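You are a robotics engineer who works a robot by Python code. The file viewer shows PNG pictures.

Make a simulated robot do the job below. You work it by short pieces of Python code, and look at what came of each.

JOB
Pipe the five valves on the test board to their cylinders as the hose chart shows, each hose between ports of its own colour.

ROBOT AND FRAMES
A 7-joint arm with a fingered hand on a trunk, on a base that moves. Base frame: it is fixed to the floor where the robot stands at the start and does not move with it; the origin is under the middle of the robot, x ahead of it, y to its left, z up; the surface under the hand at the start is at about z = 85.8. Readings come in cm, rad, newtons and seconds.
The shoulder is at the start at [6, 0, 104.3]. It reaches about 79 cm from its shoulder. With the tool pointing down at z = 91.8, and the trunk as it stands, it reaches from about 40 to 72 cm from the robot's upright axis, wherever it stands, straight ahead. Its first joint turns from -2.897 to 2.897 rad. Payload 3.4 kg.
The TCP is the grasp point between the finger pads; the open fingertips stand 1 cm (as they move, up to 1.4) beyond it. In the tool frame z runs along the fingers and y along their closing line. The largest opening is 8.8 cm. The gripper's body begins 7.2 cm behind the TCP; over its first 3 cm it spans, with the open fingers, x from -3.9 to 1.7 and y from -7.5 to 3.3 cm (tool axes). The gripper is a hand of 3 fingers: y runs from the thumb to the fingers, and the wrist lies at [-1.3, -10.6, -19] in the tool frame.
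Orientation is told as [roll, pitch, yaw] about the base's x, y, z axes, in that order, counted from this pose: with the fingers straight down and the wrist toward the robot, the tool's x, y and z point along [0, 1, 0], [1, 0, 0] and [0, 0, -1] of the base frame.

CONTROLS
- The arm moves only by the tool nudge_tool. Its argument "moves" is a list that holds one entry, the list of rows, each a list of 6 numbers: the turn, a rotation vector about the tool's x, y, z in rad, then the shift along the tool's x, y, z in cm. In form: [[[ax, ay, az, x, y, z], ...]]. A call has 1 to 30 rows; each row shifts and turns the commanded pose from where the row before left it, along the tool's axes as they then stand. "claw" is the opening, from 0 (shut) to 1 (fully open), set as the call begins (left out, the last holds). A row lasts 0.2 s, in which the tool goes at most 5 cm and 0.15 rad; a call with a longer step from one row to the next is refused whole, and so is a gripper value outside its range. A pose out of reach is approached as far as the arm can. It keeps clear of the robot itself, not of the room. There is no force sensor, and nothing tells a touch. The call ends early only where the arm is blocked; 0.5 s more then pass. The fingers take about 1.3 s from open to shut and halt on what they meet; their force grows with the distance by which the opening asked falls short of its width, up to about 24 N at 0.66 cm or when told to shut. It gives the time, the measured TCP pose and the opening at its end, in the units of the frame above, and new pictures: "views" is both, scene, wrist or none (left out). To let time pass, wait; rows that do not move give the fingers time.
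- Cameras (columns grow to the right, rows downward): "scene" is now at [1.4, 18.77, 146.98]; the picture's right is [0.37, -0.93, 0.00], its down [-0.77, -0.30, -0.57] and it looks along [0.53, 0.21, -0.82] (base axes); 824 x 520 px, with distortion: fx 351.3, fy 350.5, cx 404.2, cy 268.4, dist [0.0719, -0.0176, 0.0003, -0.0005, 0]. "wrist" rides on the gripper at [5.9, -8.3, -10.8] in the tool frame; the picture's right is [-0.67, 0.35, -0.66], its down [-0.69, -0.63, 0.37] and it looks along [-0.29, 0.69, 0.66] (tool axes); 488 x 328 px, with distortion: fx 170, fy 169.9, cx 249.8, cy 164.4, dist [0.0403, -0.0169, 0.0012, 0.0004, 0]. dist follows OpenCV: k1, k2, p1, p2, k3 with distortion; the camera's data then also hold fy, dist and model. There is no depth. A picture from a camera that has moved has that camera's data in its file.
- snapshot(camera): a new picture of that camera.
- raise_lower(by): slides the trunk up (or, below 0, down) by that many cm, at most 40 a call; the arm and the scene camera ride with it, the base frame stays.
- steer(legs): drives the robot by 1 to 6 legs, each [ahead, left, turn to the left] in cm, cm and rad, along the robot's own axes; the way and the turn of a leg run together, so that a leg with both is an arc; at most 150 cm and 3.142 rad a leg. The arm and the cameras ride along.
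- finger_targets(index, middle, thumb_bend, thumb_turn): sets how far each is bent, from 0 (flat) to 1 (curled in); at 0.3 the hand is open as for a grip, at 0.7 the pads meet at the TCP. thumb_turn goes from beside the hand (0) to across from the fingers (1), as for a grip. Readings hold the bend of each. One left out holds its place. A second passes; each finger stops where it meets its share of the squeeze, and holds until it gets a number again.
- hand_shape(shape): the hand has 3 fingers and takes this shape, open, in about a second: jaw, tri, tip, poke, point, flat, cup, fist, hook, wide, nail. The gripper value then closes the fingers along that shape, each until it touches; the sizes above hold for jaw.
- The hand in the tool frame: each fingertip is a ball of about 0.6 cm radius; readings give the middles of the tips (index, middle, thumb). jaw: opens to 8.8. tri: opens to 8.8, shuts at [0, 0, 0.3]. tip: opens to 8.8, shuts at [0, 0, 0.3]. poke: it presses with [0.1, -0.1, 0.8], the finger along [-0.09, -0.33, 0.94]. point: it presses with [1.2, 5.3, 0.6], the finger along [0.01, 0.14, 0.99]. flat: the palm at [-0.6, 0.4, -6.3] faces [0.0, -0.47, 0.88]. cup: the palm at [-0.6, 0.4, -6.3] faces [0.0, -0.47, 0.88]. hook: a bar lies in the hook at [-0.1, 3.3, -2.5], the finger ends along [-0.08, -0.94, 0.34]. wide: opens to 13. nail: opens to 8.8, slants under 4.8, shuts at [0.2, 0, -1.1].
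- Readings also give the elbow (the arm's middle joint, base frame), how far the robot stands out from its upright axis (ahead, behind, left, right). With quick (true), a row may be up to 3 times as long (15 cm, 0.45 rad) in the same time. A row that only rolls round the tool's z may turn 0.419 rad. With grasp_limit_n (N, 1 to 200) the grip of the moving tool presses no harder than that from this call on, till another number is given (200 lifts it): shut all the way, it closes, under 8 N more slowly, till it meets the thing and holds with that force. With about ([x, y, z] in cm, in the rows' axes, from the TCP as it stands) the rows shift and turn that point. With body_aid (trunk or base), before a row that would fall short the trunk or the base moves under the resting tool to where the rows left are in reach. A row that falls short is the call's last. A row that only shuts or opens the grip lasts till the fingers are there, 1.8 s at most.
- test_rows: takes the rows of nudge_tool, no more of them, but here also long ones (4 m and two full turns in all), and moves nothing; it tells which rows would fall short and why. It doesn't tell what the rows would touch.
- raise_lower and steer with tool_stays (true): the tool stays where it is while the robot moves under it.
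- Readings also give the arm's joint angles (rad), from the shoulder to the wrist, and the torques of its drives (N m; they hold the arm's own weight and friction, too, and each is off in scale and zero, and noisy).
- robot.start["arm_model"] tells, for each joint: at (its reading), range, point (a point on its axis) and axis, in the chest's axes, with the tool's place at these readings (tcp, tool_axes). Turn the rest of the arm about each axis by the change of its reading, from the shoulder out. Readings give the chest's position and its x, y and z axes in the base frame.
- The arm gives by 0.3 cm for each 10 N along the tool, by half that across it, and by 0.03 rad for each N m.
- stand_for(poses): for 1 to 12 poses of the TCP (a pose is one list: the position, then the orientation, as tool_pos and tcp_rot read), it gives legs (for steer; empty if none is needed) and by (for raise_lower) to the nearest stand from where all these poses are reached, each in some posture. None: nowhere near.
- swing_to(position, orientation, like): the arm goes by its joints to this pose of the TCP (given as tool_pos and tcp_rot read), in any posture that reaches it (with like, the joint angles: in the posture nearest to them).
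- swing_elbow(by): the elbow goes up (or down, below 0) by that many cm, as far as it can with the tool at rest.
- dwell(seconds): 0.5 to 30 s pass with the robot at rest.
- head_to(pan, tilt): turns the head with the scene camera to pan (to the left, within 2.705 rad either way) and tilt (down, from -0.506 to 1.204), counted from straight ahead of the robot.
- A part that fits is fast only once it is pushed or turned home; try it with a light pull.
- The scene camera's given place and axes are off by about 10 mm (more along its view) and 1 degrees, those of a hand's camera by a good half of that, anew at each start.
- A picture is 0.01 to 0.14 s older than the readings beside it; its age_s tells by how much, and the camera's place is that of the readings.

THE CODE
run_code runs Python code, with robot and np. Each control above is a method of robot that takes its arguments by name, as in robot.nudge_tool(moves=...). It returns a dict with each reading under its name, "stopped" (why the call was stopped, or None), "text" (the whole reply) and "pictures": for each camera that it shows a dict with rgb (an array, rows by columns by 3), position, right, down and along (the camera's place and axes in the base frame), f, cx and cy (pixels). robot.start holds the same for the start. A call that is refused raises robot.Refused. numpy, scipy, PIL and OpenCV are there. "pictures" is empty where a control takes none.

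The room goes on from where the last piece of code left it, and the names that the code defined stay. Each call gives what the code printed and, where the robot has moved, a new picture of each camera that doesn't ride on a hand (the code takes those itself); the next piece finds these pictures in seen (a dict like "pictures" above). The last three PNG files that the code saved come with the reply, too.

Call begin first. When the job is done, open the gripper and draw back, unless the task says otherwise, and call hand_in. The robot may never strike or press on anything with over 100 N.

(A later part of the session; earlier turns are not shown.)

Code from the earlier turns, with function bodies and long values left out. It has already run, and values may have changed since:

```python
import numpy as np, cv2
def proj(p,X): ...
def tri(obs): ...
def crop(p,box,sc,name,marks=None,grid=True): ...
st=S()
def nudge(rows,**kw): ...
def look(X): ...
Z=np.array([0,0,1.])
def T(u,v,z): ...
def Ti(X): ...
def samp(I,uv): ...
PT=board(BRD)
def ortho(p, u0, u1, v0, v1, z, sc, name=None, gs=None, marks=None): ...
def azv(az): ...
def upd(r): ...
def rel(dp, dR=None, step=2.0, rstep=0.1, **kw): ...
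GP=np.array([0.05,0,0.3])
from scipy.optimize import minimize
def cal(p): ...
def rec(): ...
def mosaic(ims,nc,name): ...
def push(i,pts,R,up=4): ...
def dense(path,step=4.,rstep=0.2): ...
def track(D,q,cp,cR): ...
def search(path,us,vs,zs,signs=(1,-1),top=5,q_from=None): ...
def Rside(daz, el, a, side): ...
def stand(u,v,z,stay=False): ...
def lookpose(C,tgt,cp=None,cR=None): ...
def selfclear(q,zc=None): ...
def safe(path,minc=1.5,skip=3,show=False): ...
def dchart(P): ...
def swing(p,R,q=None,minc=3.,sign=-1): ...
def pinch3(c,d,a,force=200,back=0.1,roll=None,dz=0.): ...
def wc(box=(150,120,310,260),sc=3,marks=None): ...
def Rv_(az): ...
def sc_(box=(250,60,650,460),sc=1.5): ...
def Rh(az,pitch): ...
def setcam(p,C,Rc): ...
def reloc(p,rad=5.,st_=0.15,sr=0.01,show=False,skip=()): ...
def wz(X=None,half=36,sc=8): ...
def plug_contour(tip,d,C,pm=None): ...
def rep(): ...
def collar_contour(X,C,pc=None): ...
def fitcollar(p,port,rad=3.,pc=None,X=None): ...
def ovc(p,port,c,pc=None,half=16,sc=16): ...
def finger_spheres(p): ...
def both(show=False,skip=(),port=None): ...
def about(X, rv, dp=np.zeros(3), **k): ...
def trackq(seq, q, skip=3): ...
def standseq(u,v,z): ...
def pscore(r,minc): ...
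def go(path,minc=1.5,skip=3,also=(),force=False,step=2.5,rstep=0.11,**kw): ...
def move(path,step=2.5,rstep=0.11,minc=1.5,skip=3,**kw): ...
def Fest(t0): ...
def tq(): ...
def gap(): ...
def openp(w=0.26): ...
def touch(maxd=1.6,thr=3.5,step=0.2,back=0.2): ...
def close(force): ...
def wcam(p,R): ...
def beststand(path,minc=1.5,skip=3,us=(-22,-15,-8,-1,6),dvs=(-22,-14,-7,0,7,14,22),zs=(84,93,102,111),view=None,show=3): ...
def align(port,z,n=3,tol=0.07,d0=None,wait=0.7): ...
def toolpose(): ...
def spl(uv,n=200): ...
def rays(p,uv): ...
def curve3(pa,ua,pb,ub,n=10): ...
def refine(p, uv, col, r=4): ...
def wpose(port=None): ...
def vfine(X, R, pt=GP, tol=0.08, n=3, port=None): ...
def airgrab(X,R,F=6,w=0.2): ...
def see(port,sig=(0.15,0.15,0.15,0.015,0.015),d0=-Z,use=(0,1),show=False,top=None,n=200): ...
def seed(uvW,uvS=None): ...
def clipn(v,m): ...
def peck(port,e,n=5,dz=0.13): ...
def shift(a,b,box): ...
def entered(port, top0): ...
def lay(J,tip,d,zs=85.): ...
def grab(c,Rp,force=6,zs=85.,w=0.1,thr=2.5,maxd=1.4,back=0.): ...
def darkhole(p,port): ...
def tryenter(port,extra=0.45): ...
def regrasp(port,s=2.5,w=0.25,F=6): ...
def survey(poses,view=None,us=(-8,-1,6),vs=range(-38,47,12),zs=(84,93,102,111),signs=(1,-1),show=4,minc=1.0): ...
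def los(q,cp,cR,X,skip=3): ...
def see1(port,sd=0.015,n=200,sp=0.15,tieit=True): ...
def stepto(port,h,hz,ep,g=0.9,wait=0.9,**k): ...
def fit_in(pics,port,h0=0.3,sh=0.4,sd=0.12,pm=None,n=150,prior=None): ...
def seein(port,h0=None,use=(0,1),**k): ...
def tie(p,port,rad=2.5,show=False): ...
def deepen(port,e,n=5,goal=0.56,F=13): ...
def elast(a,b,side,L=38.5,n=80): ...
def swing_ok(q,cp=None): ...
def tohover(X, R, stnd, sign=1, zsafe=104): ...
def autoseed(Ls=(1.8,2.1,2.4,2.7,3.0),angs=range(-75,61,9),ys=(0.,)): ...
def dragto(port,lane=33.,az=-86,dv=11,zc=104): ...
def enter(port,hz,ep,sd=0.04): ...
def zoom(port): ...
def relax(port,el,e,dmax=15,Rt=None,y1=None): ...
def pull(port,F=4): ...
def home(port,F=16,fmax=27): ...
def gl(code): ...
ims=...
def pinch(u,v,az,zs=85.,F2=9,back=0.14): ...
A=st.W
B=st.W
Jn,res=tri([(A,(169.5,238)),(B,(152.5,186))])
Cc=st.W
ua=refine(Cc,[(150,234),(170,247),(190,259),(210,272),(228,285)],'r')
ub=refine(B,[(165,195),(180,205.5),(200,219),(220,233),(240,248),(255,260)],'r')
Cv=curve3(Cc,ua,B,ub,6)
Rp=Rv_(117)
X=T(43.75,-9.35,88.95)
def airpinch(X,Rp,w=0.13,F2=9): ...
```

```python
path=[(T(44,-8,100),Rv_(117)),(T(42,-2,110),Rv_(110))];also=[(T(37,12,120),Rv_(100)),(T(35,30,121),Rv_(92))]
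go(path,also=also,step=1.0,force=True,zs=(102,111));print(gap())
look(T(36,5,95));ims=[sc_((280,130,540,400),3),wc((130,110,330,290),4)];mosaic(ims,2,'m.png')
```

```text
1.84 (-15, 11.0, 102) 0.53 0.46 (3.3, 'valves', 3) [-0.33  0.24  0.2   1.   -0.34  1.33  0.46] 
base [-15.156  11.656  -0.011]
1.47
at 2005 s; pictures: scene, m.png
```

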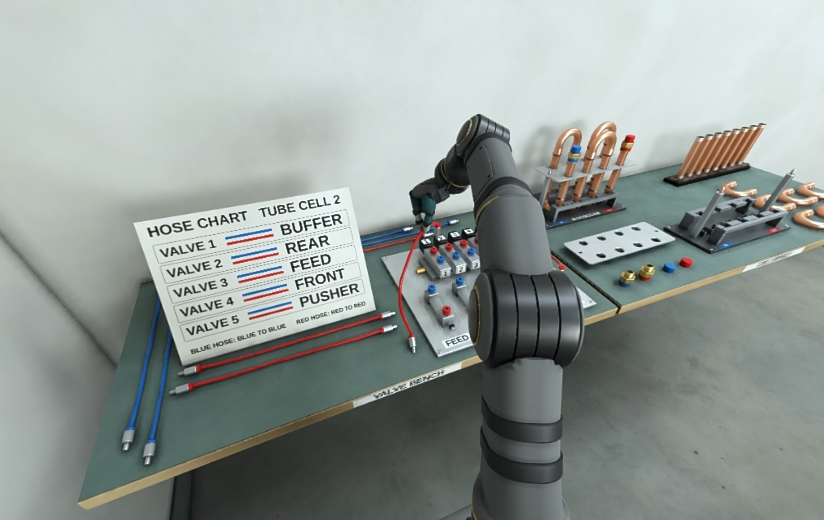

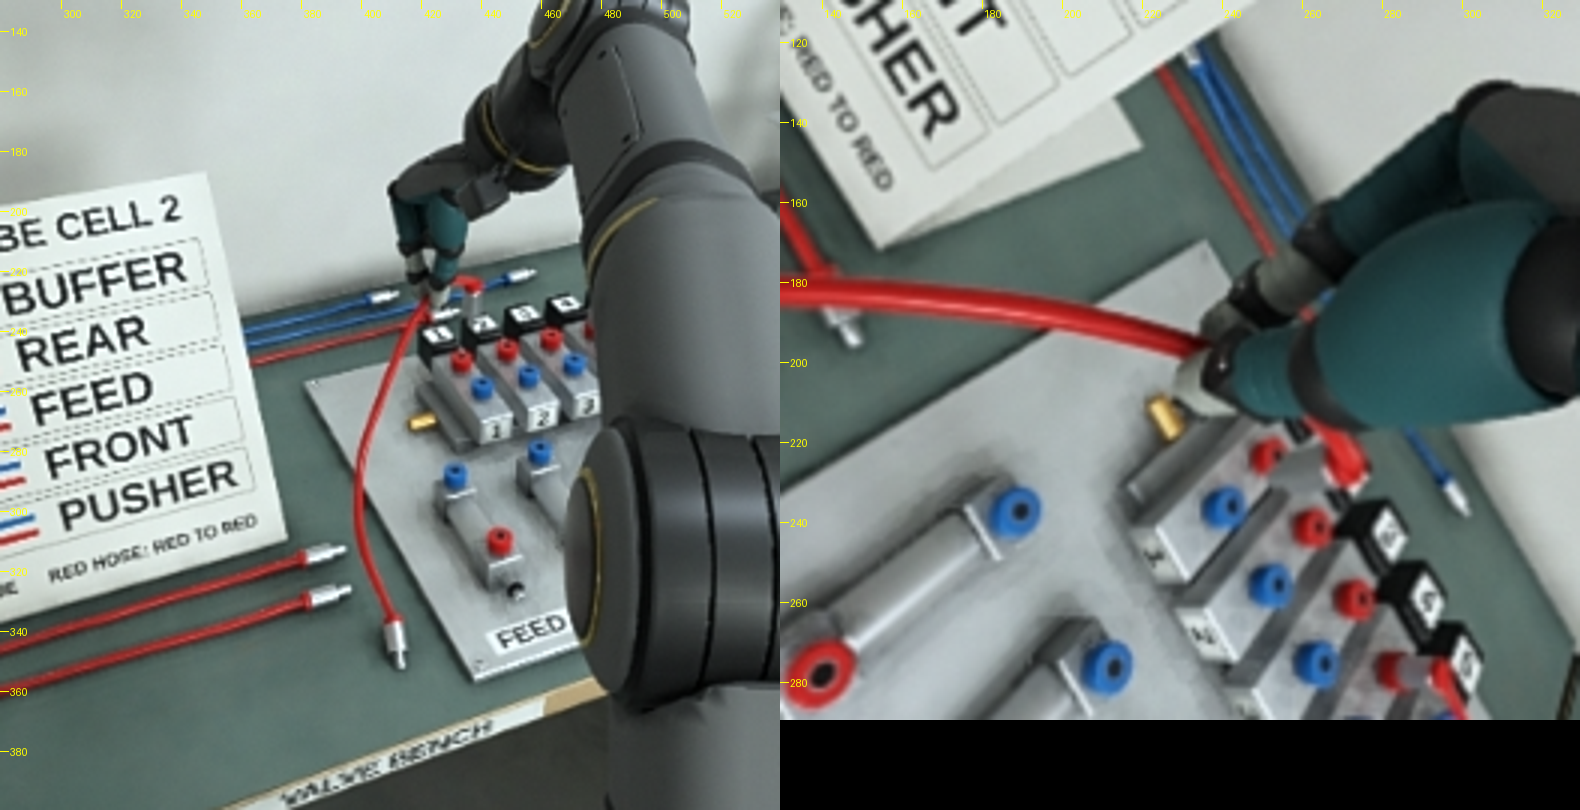

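```python
move([(T(39,4,119),Rv_(100)),(T(35,15,121),Rv_(90))],step=1.0);upd(robot.dwell(seconds=2.));print(gap())
both();ims=[crop(st.S,(280,130,540,400),3,None),crop(st.W,(60,60,330,300),3,None)];mosaic(ims,2,'m.png')
```

```text
1.47
at 2017 s; pictures: scene, m.png
```

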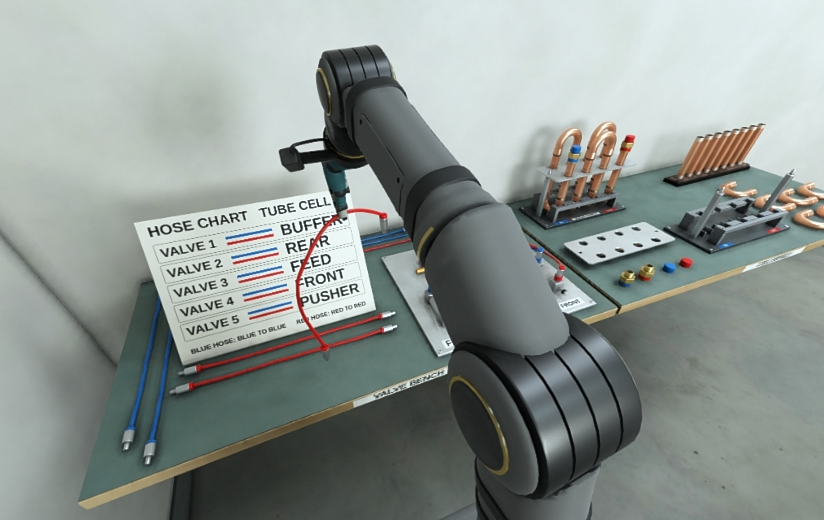

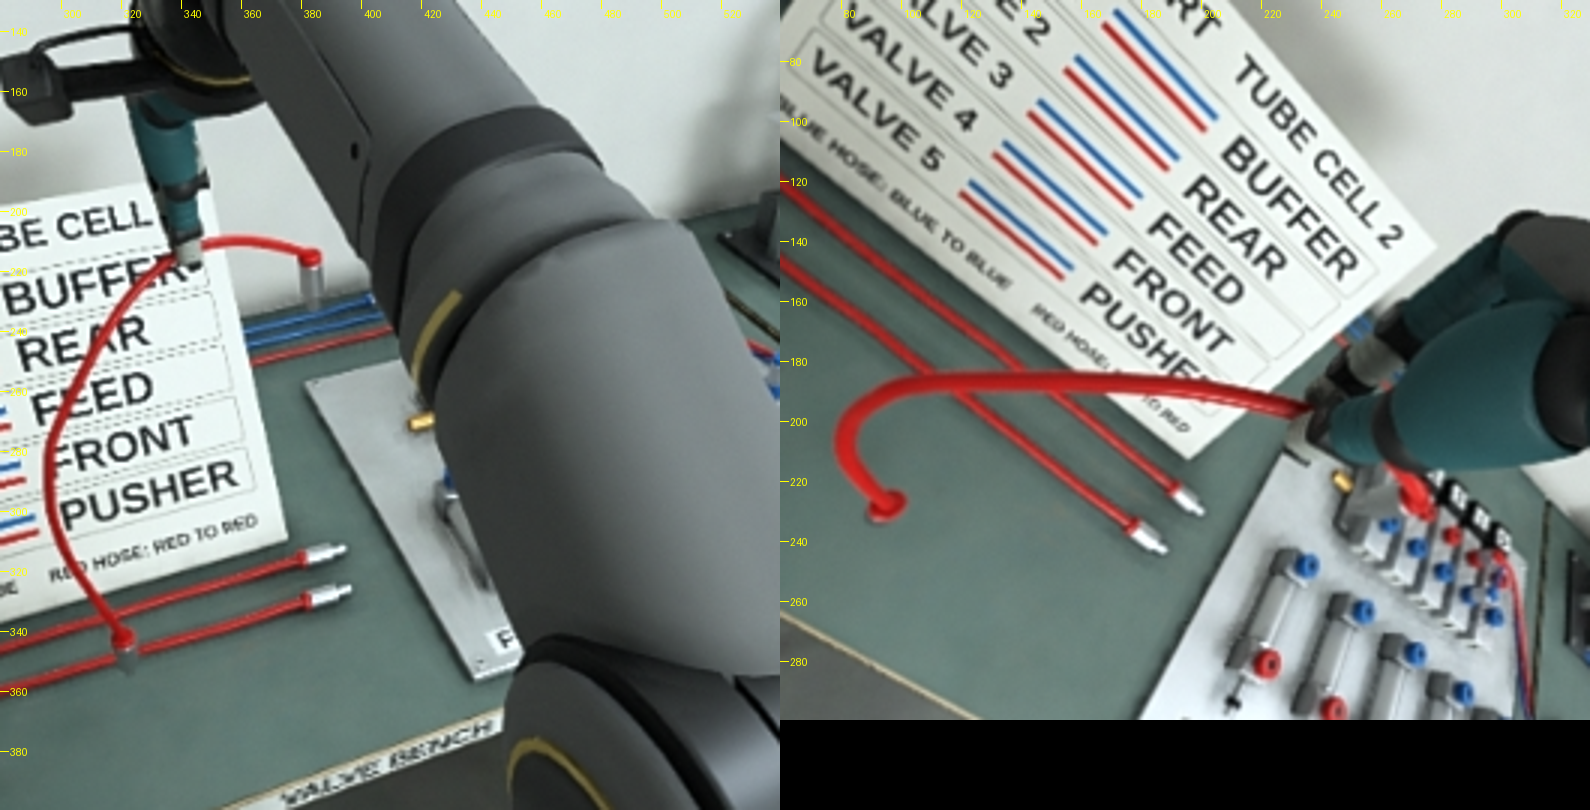

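```python
Jf,res=tri([(st.W,(95.5,228)),(st.S,(320.5,342.5))]);off=st.p-Jf;print(Ti(Jf),res,Ti(off))
p1=T(35.5,20,90)+off;p2=T(35.5,18.5,87)+off
move([(p1,Rv_(90)),(p2,Rv_(90))],step=0.8)
path=[(T(39.5,5,109),Rv_(88)),(T(40.5,-3,102),Rv_(85)),(T(41,-8.5,96),Rv_(83))]
move(path,step=0.8);print(gap())
look(T(38,0,88));both();mosaic([crop(st.S,(280,130,540,400),3,None),crop(st.W,(60,60,330,300),3,None)],2,'m.png');ortho(st.S,22,60,-30,35,85.4,14,'o.png')
```

```text
[31.112 22.64  97.211] [array([-1.7, -1.3]), array([ 1.7, -0.3])] [ 4.059 -7.517 23.639]
1.47
at 2034 s; pictures: scene, m.png, o.png
```

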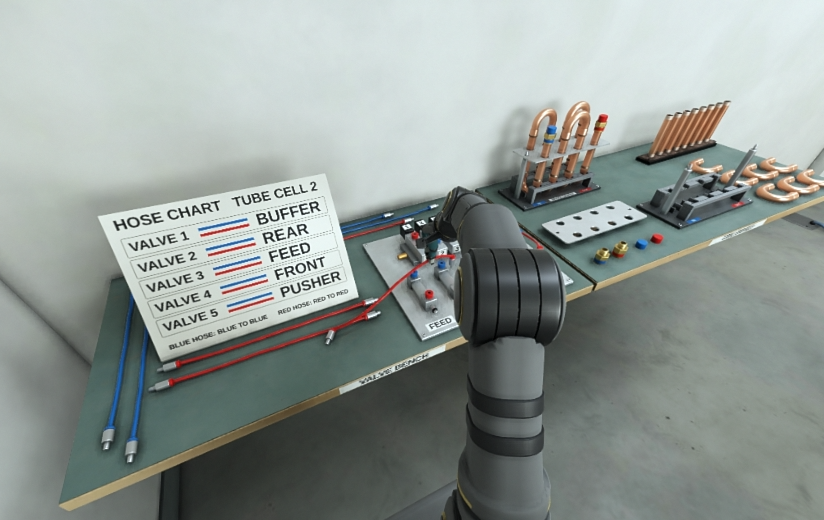

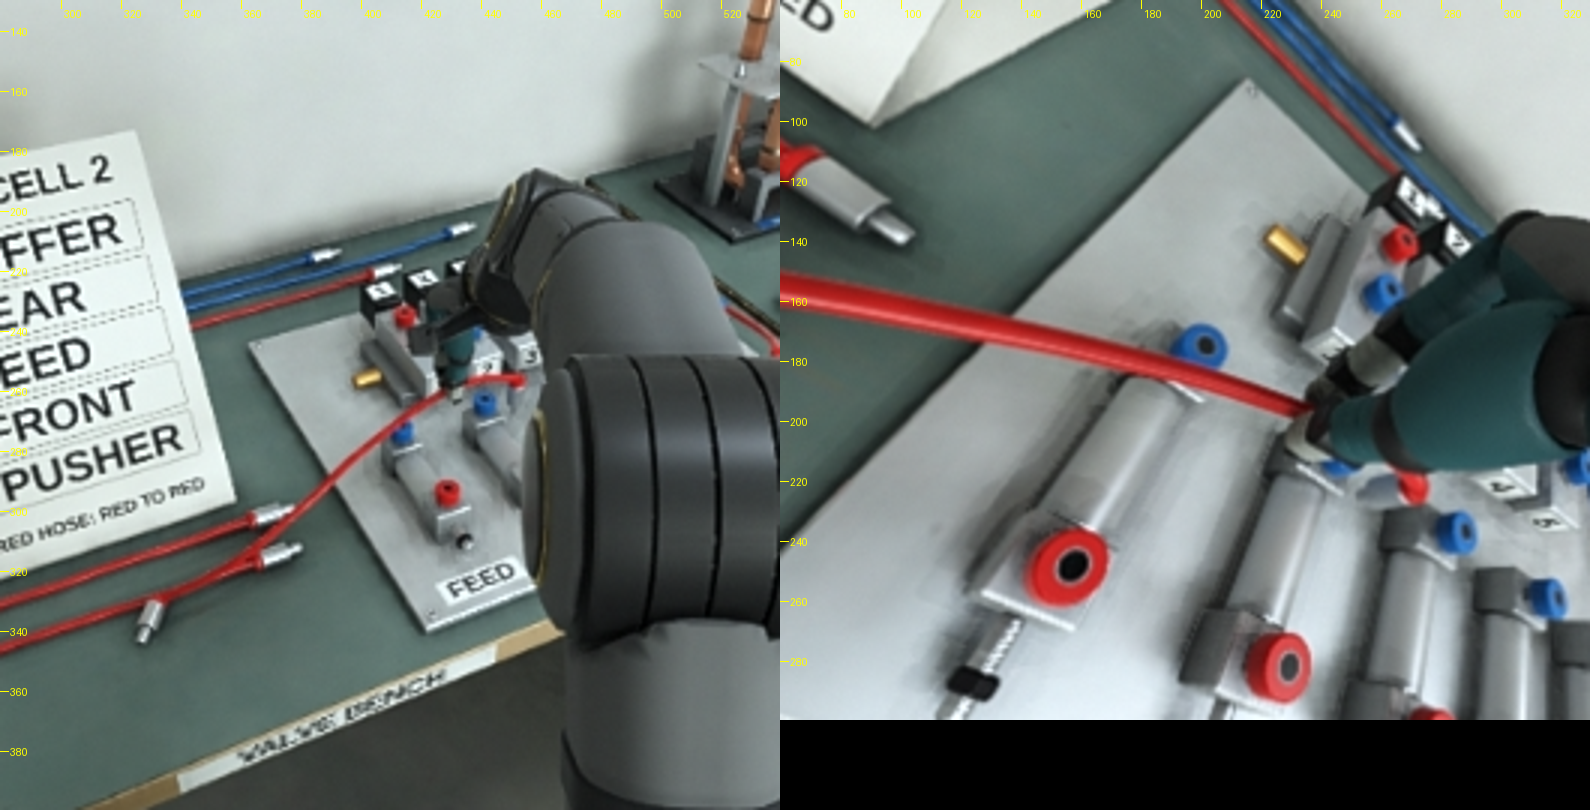

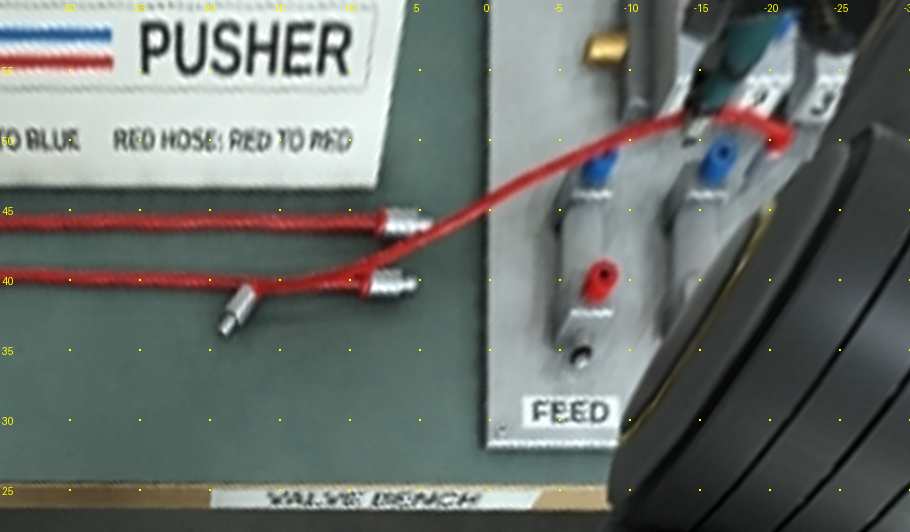

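```python
move([(T(40.3,-10.2,94),Rv_(83)),(T(40.3,-10.0,89.6),Rv_(83))],step=0.7,minc=-3)
nudge([[0]*6]*3,claw=0.15,grasp_limit_n=200);upd(robot.dwell(seconds=0.8));print(st.r['fingertips'])
move([(T(40.3,-10,99),Rv_(83))],step=1.2,minc=-3)
tohover(T(40,-13,96),Rv_(-90),(6,0,105));wpose();A=st.W
move([(T(36,-14,96),Rv_(-90))]);wpose();B=st.W;print(list(A.get('m',[])),list(B.get('m',[])))
mosaic([crop(A,(110,120,290,270),5,None),crop(B,(110,120,290,270),5,None)],2,'m.png')
p=cal(look(T(35,10,85)));ortho(p,22,60,-30,35,85.4,14,'o.png')
```

```text
[[-0.03, 1.13, 0.35], [-0.71, -0.29, -3.96], [0.0, -1.32, 0.19]]
swung [ 0.27  0.35 -0.03  1.77 -0.17  1.64  2.88] dq 0.03 (11.7, 'cyl', 1)
base [6.058 0.538 0.   ]
at [ 40.1 -13.1  95.9] [ 0.27  0.36 -0.03  1.77 -0.17  1.64  2.88]
['c1b', 'c2b', 'c2r', 'c3r', 'c4r'] ['c2b', 'c3b', 'c1r', 'c2r', 'c3r', 'c4r']
at 2054 s; pictures: scene, m.png, o.png
```

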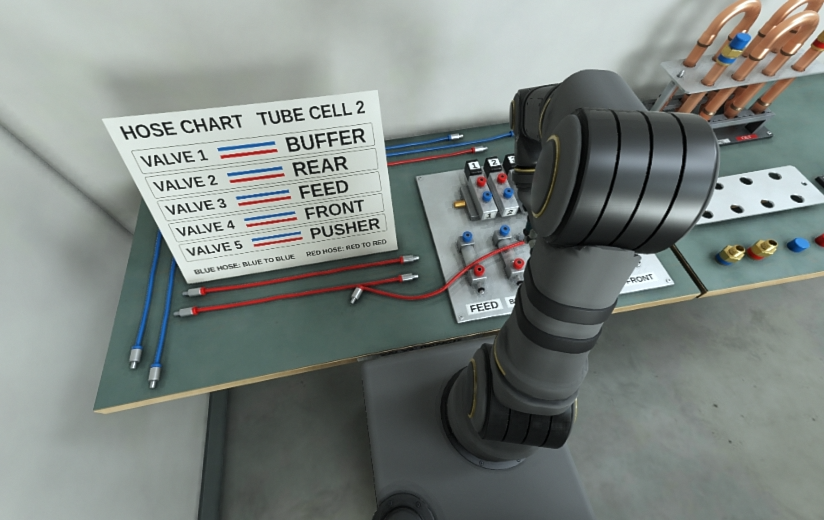

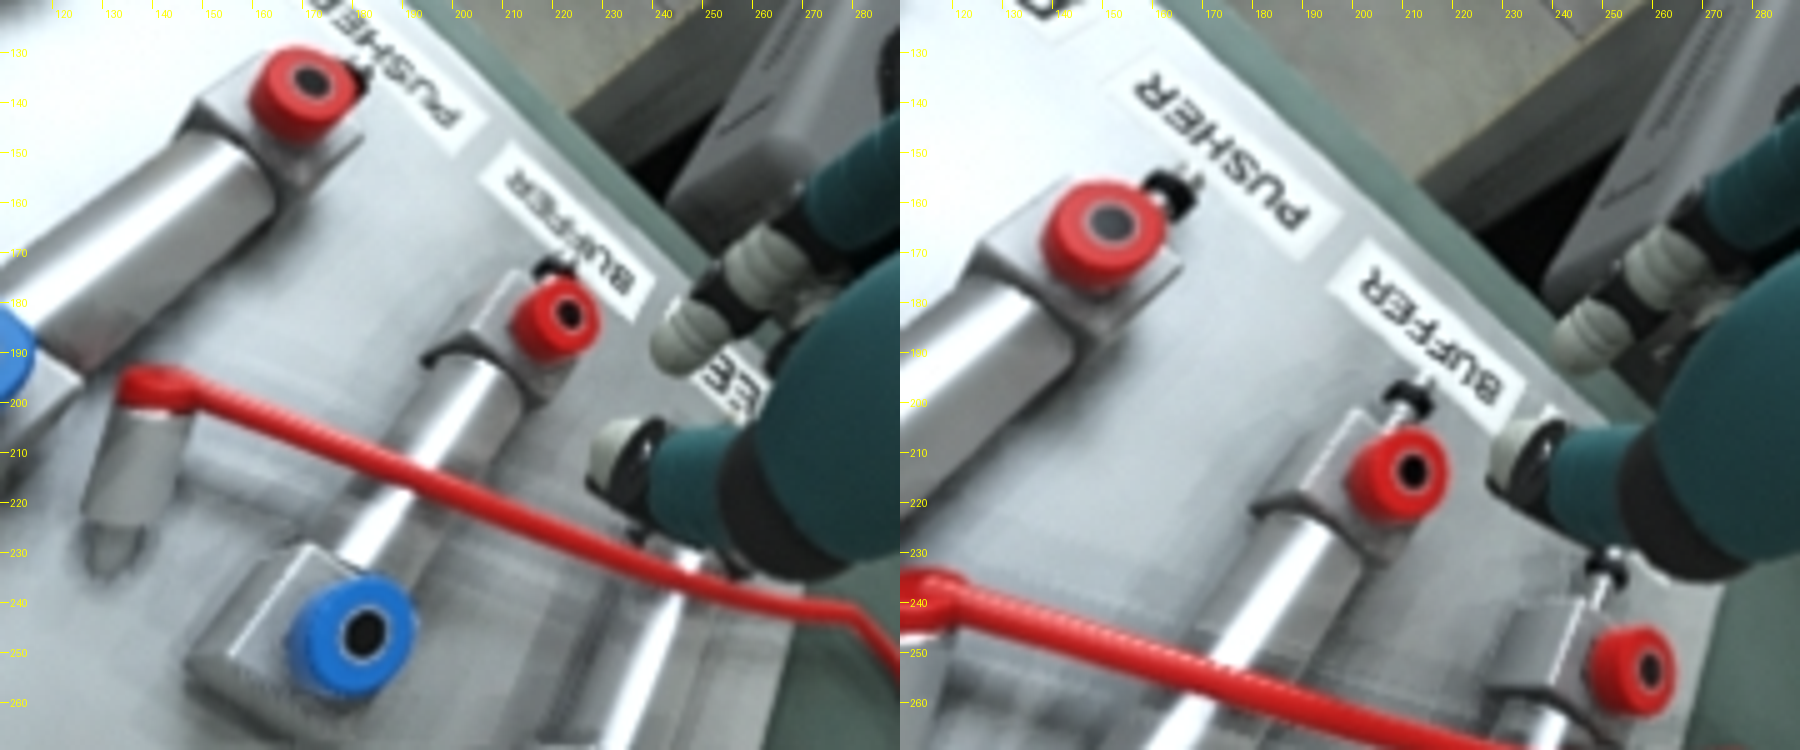

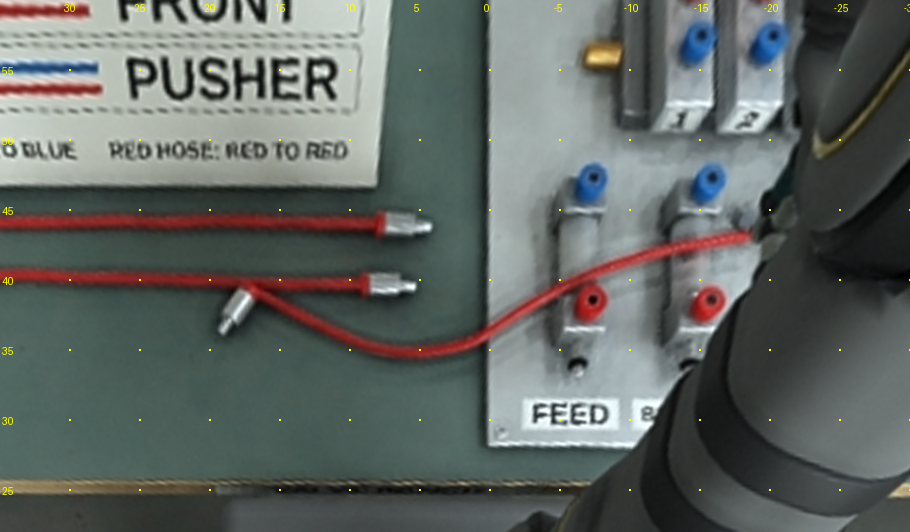

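```python
ua=refine(A,[(152,199.5),(165,204.5),(180,210.5),(195,216.5),(210,223)],'r');ub=refine(B,[(124,239.5),(140,244),(160,250),(180,256),(200,262),(220,267.5)],'r')
Cv=curve3(A,ua,B,ub,5);print(np.c_[Ti(Cv[:,:3]),Cv[:,3]].round(2))
Jn,res=tri([(A,(142,195.5)),(B,(114,237.5))]);print(Ti(Jn),res)
def endline(Jn,Cv,L=2.2):
    P_=Cv[:,:3];s=np.linalg.norm(P_-Jn,axis=1);co=np.polyfit(s,P_,1 if len(s)<5 else 2);X=np.array([np.polyval(co[:,k],L) for k in range(3)]);d=X-np.array([np.polyval(co[:,k],L+0.3) for k in range(3)]);t=Ti(d)
    az=np.degrees(np.arctan2(t[1],t[0]));el=np.degrees(np.arctan2(t[2],np.hypot(t[0],t[1])));print('pinch',Ti(X).round(2),'az %.0f el %.0f'%(az,el));return X,az,el
X,az,el=endline(Jn,Cv)
```

```text
[[ 41.68 -18.13  87.99   0.01]
 [ 41.37 -16.72  88.24   0.01]
 [ 41.04 -15.21  88.5    0.01]
 [ 40.64 -13.57  88.64   0.01]
 [ 40.24 -11.83  88.85   0.  ]]
[ 41.85  -19.048  87.69 ] [array([0.1, 0.1]), array([-0.2, -0.1])]
pinch [ 41.42 -16.95  88.21] az -77 el -9
at 2054 s; pictures: none, as the robot has not moved
```

```python
port='c3r';st.mono=True;st.held=True;st.notie=False
if airpinch(X,Rh(-77,4)):
    az=-92
    go([(T(41,-17.2,94),Rh(-80,10)),(PT[port]-azv(az)*2.1+Z*6.5,Rh(az,18))],also=[(PT[port]-azv(az)*1.2+Z*1.5,Rh(az,36))],step=0.8,minc=-1,us=(-1,6),dvs=(7,14,21),zs=(102,108));upd(robot.dwell(seconds=1.))
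    print(gap(),st.q.round(2));wpose(port);autoseed();st.y0=float(st.top[1]);hz,ep=see1(port,sd=0.03);ims+=st.ims;mosaic(ims,4,'m.png')
    p=cal(look(T(35,10,85)));ortho(p,22,60,-30,35,85.4,14,'o.png')
```

```text
[0.1  0.09 0.03] ['c3b', 'c4b', 'c1r', 'c3r']
gap 1.58 [[0.03, 0.78, 0.43], [-0.71, -0.33, -4.85], [0.05, -0.8, 0.48]]
1.58 1.58 1.44
1.5899999999999999 [ 0.49  0.42 -0.14  1.67 -0.09  1.75  2.44]
seed [ 1.94 -0.17  1.26] sc 5.5 L 2.13
h 0.77 plane err [-0.    0.64] d [ 0.07 -0.07] sc 5.7 top [ 1.93 -0.17  1.25] yfree -0.20
at 2074 s; pictures: scene, m.png, o.png
```

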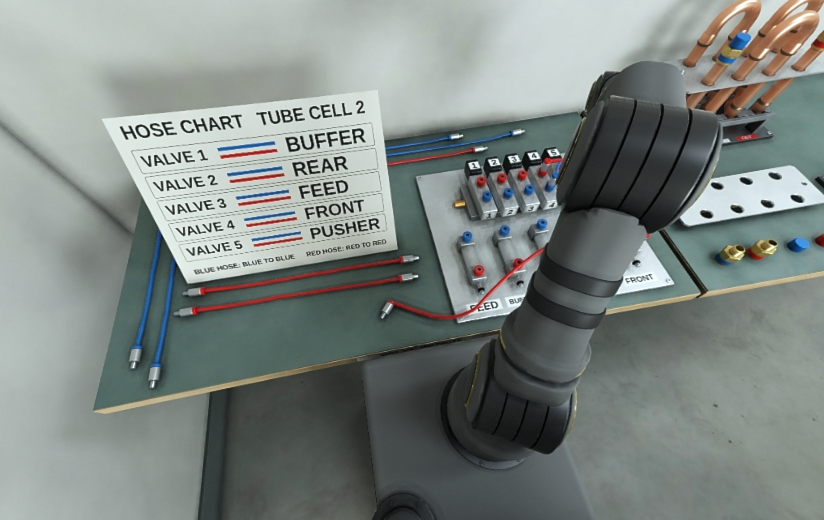

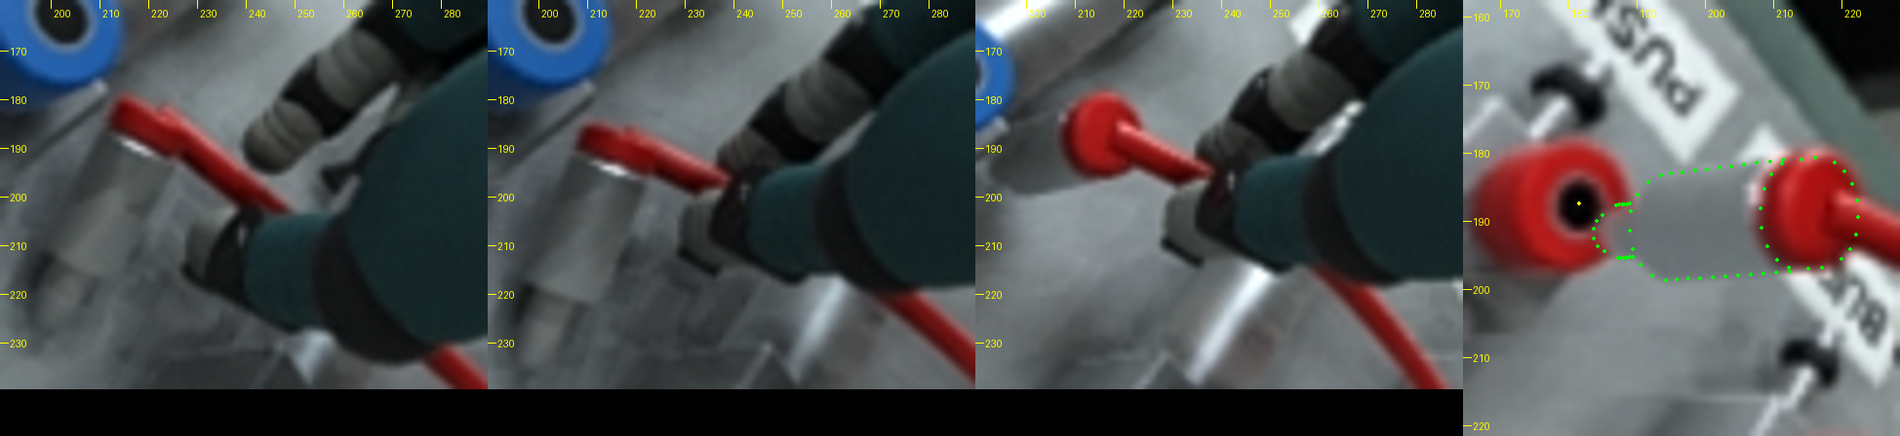

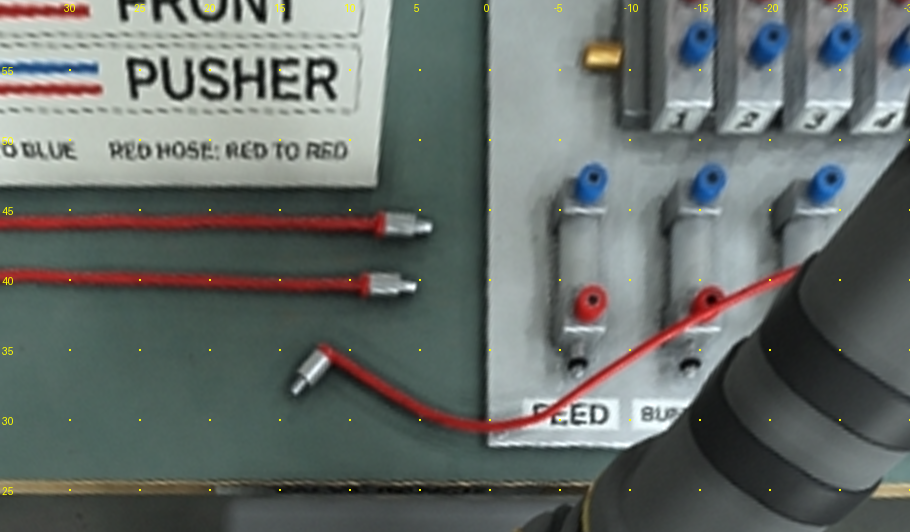

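```python
def chroma(p,col):
    f=p['rgb'].astype(np.float32);s=f.sum(2)+30
    return ((f[...,0]-f[...,1])/s if col=='r' else (f[...,2]-f[...,0])/s)
def cshift(p,ref,uv,col):
    # shift of the plug's collar in the wrist picture since ref
    x0,y0=int(round(uv[0]))-11,int(round(uv[1]))-11;a=np.clip(chroma(ref,col),0,0.3);b=np.clip(chroma(p,col),0,0.3)
    yy,xx=np.mgrid[0:23,0:23];m=(np.hypot(xx-11,yy-11)<10.5);P=np.c_[xx[m]+x0,yy[m]+y0].astype(float);va=samp(a,P)
    r=minimize(lambda s:((samp(b,P+s)-va)**2).sum(),[0.,0.],method='Nelder-Mead',options=dict(initial_simplex=[[0,0],[1.,0],[0,1.]],xatol=0.03));return r.x
def enter2(port,hz,ep,sd=0.03,hmin=-0.85):
    ims[:]=[];col=port[-1];tips=[]
    for h in (0.8,0.6):
        hz,ep=stepto(port,h,hz,ep,g=1.0 if h>0.7 else 0.8,wait=1.3,sd=sd);tips.append(st.tR.T@(st.c+2.3*st.d-st.tp))
    tt=np.mean(tips,0);ref=st.W;uv=proj(ref,st.c-1.35*st.d);ims[:]=ims[-1:];log=[];sh=np.zeros(2)
    for i in range(16):
        tip=st.tp+st.tR@tt;r=tip-st.W['position'];r/=np.linalg.norm(r);hz=(tip-PT[port])[2];ep=tip-r*hz/r[2]-PT[port];log.append((round(float(hz),2),Ti(ep)[:2].round(2).tolist(),sh.round(1).tolist()))
        if np.linalg.norm(sh)>0.8 or hz<hmin: break
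        dh=-0.17 if np.linalg.norm(ep)<0.12 or hz>0.45 else -0.02
        rel(-ep*0.6+r*dh/r[2],step=0.1);upd(robot.dwell(seconds=0.6));wpose(port);sh=cshift(st.W,ref,uv,col);ims.append(zoom(port).resize((300,300)))
    for l in log: print(l)
    st.ray=r;ims[:]=[ims[0].resize((300,300))]+ims[1:][-8:];print('dark %.2f'%darkhole(st.W,port));mosaic(ims,5,'m.png');return hz,sh
hz,sh=enter2(port,hz,ep)
```

```text
Traceback (most recent call last):
  File "code107", line 7, in reloc
    m={k:v for k,v in match2(q,rd).items() if k not in skip}
                      ~~~~~~^^^^^^
  File "code15", line 28, in match2
    c=findport(p,PT[n],n[-1],rad,pf)
  File "code15", line 15, in findport
    ch=chroma(p['rgb'],col)
  File "code283", line 2, in chroma
    f=p['rgb'].astype(np.float32);s=f.sum(2)+30
      ~^^^^^^^
IndexError: only integers, slices (`:`), ellipsis (`...`), numpy.newaxis (`None`) and integer or boolean arrays are valid indices
at 2076 s; pictures: scene
```

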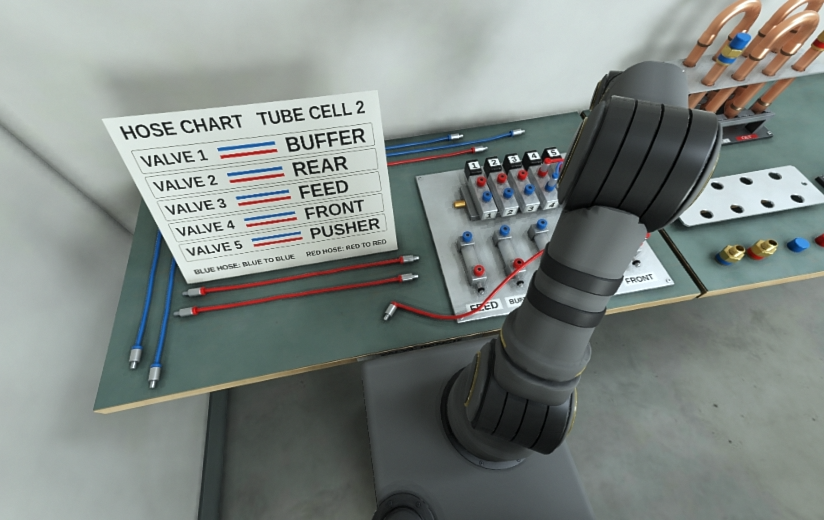

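```python
import linecache,ast
chroma2=chroma
def olddef(name):
    out=[]
    for i in range(1,400):
        src=''.join(linecache.getlines('code%d'%i))
        if ('def %s('%name) in src:
            for n in ast.parse(src).body:
                if isinstance(n,ast.FunctionDef) and n.name==name: out.append((i,ast.get_source_segment(src,n)))
    return out
for i,s in olddef('chroma'): print(i,s)
for nm in ['zoom','enter','pinch','deepen','survey','stepto','autoseed','endline','airpinch','tohover','dragto','elast','see1','gl','swing_ok','cshift']: print(nm,[i for i,s in olddef(nm)],end='; ')
```

```text
13 def chroma(rgb,col):
    f=rgb.astype(float)
    if col=='r': return (f[...,0]-np.maximum(f[...,1],f[...,2]))/(f[...,0]+20)
    return (f[...,2]-f[...,0]-0.0*f[...,1])/(f[...,2]+20)
283 def chroma(p,col):
    f=p['rgb'].astype(np.float32);s=f.sum(2)+30
    return ((f[...,0]-f[...,1])/s if col=='r' else (f[...,2]-f[...,0])/s)
zoom [244]; enter [231, 243]; pinch [52, 69, 74, 223, 270]; deepen [234]; survey [199]; stepto [210]; autoseed [241]; endline [281]; airpinch [276]; tohover [221, 240]; dragto [241]; elast [237]; see1 [209]; gl [260]; swing_ok [240]; cshift [283];
at 2076 s; pictures: none, as the robot has not moved
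```

```python
exec(olddef('chroma')[0][1],globals())
def cshift(p,ref,uv,col):
    x0,y0=int(round(uv[0]))-11,int(round(uv[1]))-11;a=np.clip(chroma2(ref,col),0,0.3);b=np.clip(chroma2(p,col),0,0.3)
    yy,xx=np.mgrid[0:23,0:23];m=(np.hypot(xx-11,yy-11)<10.5);P=np.c_[xx[m]+x0,yy[m]+y0].astype(float);va=samp(a,P)
    r=minimize(lambda s:((samp(b,P+s)-va)**2).sum(),[0.,0.],method='Nelder-Mead',options=dict(initial_simplex=[[0,0],[1.,0],[0,1.]],xatol=0.03));return r.x
hz,ep=see1(port,sd=0.03)
hz,sh=enter2(port,hz,ep)
```

```text
h 0.71 plane err [-0.11  0.03] d [ 0.05 -0.04] sc 6.6 top [ 1.95 -0.17  1.26] yfree -0.24
h 0.90 plane err [-0.03  0.02] d [ 0.04 -0.04] sc 6.5 top [ 1.95 -0.17  1.25] yfree -0.22
h 0.51 plane err [ 0.1  -0.03] d [ 0.04 -0.05] sc 6.2 top [ 1.94 -0.17  1.29] yfree -0.27
(0.52, [0.09, -0.01], [0.0, 0.0])
(0.39, [0.04, -0.05], [0.0, -0.1])
(0.24, [-0.04, 0.01], [-0.0, -0.0])
(0.02, [0.05, 0.01], [0.0, 0.0])
(-0.1, [-0.1, 0.04], [-0.1, -0.1])
(-0.27, [0.01, -0.06], [-0.1, -0.0])
(-0.49, [0.04, 0.04], [0.1, -0.0])
(-0.69, [0.05, -0.02], [-0.0, -0.0])
(-0.8, [-0.06, 0.06], [-0.0, 0.0])
(-0.96, [0.01, -0.02], [1.0, -0.4])
dark 0.00
at 2097 s; pictures: scene, m.png
```

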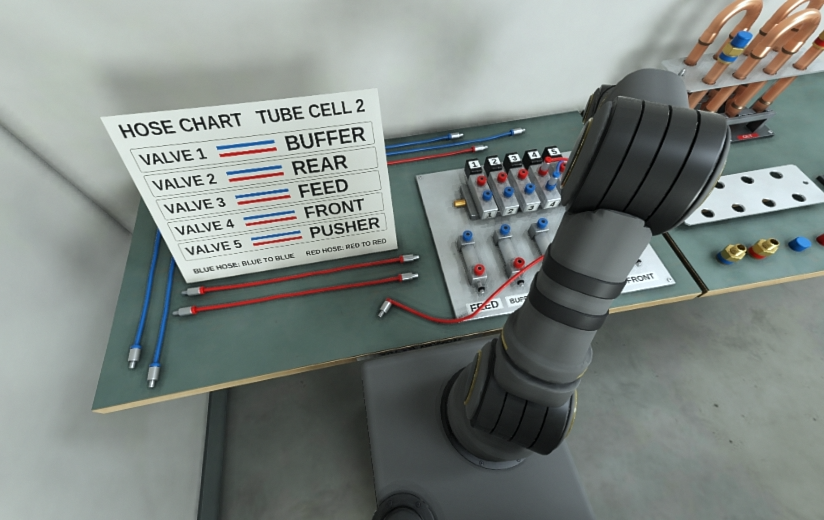

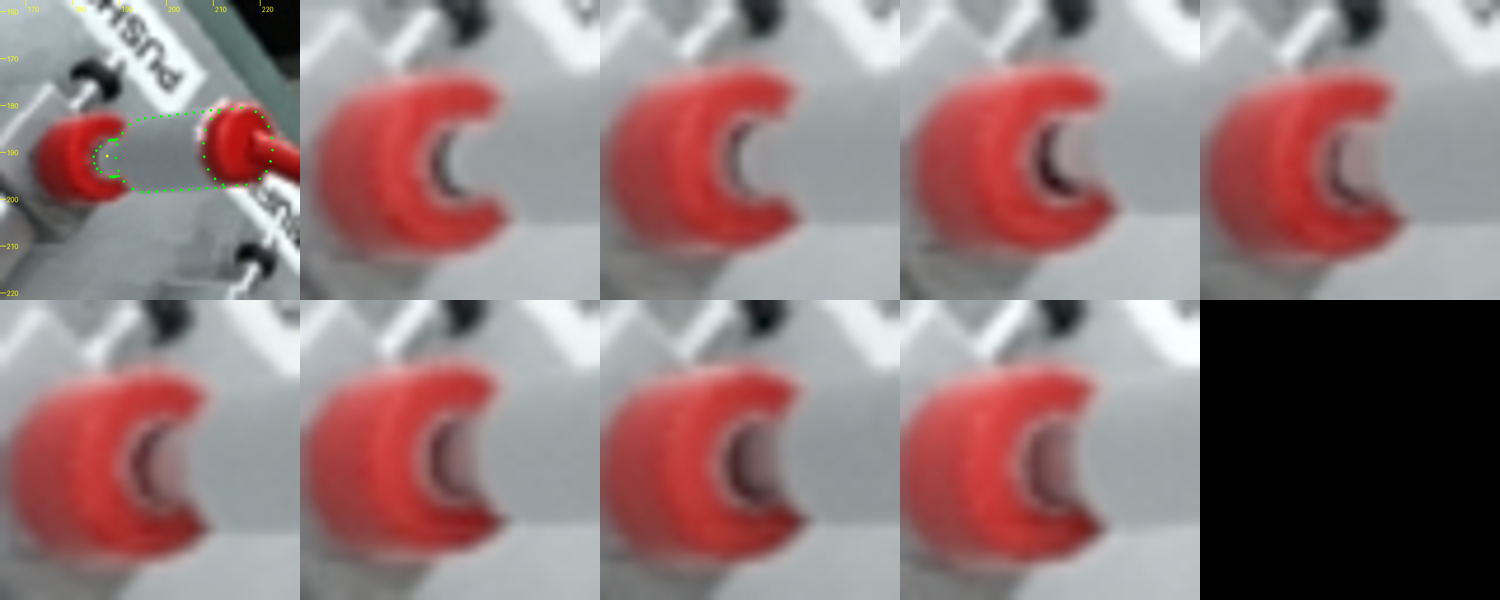

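```python
ims=[];far=st.ray*[1,1,0];far/=np.linalg.norm(far);ref=st.W;uv=proj(ref,st.tp+st.tR@st.top-Z*0.2)
for dp in (-far*0.1-Z*0.15,-Z*0.2):
    rel(dp,step=0.1);upd(robot.dwell(seconds=0.6));wpose(port);print(cshift(st.W,ref,uv,'r').round(1));ims+=[zoom(port)]
st.y0=-0.6;e=seein(port,0.25,sh=0.08,sd=0.06);ims+=st.ims
mosaic(ims,4,'m.png')
```

```text
[ 0.9 -0. ]
[ 1.9 -0.3]
depth 0.30 top off [-0.27  0.11] tool top [ 2.05 -0.56  0.21] pinch-J [-0.49  1.94  0.54] gap 1.59 sc 249 dark 0.00
at 2100 s; pictures: scene, m.png
```

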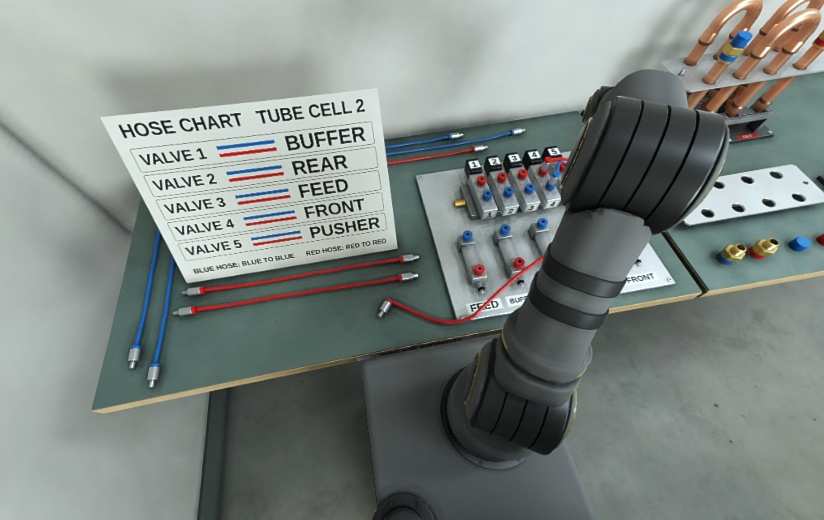

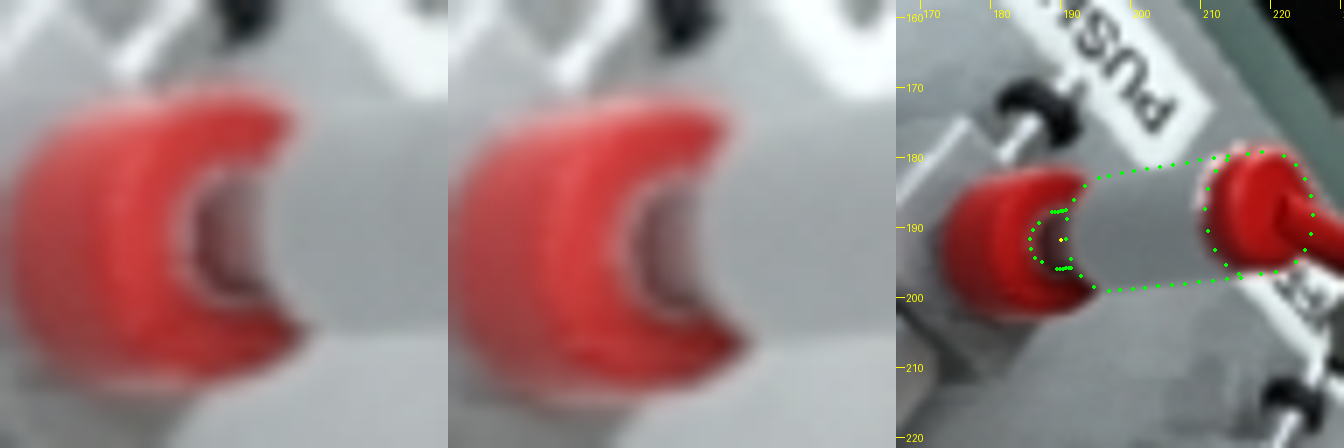

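```python
def deepen(port,e,n=6,goal=0.55,F=13):
    nudge([[0]*6]*3,claw=0.,grasp_limit_n=F);upd(robot.dwell(seconds=0.5))
    for i in range(n):
        r=st.tp+st.tR@GP-st.J;L=np.linalg.norm(r);h=r*[1,1,0];Lh=np.linalg.norm(h);L1=max(1.1,Lh-0.25);dp=np.zeros(3);f=Fest(st.t0)[2]
        if Lh>1.1 and f<8: dp=h/Lh*(L1-Lh)+Z*(-np.sqrt(L*L-L1*L1)-r[2])
        rel(dp-clipn(e,0.35)*0.8-Z*(0.15 if f<5.5 else 0),step=0.12);f=Fest(st.t0);print('F',Ti(f).round(1),end=' ');e=seein(port,st.h+0.04,sh=0.2,sd=0.05);ims.extend(st.ims)
        if ((st.h>=goal or (f[2]>9 and st.h>0.48)) and np.linalg.norm(e)<0.33) or gap()<1.0: break
    return e
def sink(port,e,az,pitch=36):
    ims[:]=[];st.t0=tq();e=relax(port,-48,e,13,Rh(az,pitch));ims[:]=ims[::2]
    if np.linalg.norm(e)>0.6 or st.h<0.1: mosaic(ims,4,'m.png');return False
    n0=len(ims);e=deepen(port,e);ims[n0:]=ims[-1:];ok=False
    if st.h>=0.48: st.held=False;rel(Z*0.1,step=0.1);ok=regrasp(port)
    mosaic(ims,4,'m.png');return ok
print(sink(port,e,-90))
```

```text
depth 0.28 top off [-0.13  0.15] tool top [ 1.87 -0.43 -0.45] pinch-J [-0.37  1.97 -0.01] gap 1.59 sc 252 dark 0.00
depth 0.07 top off [-0.13 -0.17] tool top [ 1.61 -0.34 -1.19] pinch-J [-0.29  2.06 -0.65] gap 1.59 sc 243 dark 0.00
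depth 0.14 top off [ 0.04 -0.04] tool top [ 1.09 -0.41 -1.55] pinch-J [-0.38  1.85 -1.06] gap 1.51 sc 261 dark 0.00
depth 0.27 top off [-0.13 -0.42] tool top [ 0.99 -0.18 -1.82] pinch-J [-0.17  1.98 -1.21] gap 1.42 sc 244 dark 0.00
depth 0.23 top off [-0.08 -0.36] tool top [ 0.7  -0.17 -2.01] pinch-J [-0.17  1.84 -1.54] gap 1.35 sc 247 dark 0.00
depth 0.45 top off [-0.04 -0.3 ] tool top [ 0.53 -0.1  -2.03] pinch-J [-0.09  1.75 -1.61] gap 1.41 sc 243 dark 0.19
depth 0.49 top off [ 0.03 -0.27] tool top [ 0.51 -0.1  -2.06] pinch-J [-0.1   1.76 -1.64] gap 1.41 sc 244 dark 0.34
depth 0.57 top off [-0.02 -0.17] tool top [ 0.4  -0.07 -2.04] pinch-J [-0.09  1.66 -1.68] gap 1.41 sc 237 dark 0.47
F [ 0.1  2.1 12.1] depth 0.51 top off [-0.   -0.34] tool top [ 0.41 -0.09 -2.2 ] pinch-J [-0.09  1.78 -1.8 ] gap 1.38 sc 222 dark 0.16
F [-0.3 -0.1 12.4] depth 0.58 top off [-0.04 -0.11] tool top [ 0.37 -0.04 -2.15] pinch-J [-0.04  1.71 -1.78] gap 1.38 sc 239 dark 0.47
depth 0.56 top off [ 0.11 -0.04] tool top [ 0.23 -0.2  -2.48] pinch-J [-0.21  1.79 -2.13] gap 3.55 sc 237 dark 0.44
err [-0.06  0.01  0.05]
gap 2.18 [[-0.04, 0.97, 0.36], [-0.74, -0.21, -4.65], [-0.05, -1.21, 0.25]]
True
at 2116 s; pictures: scene, m.png
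```

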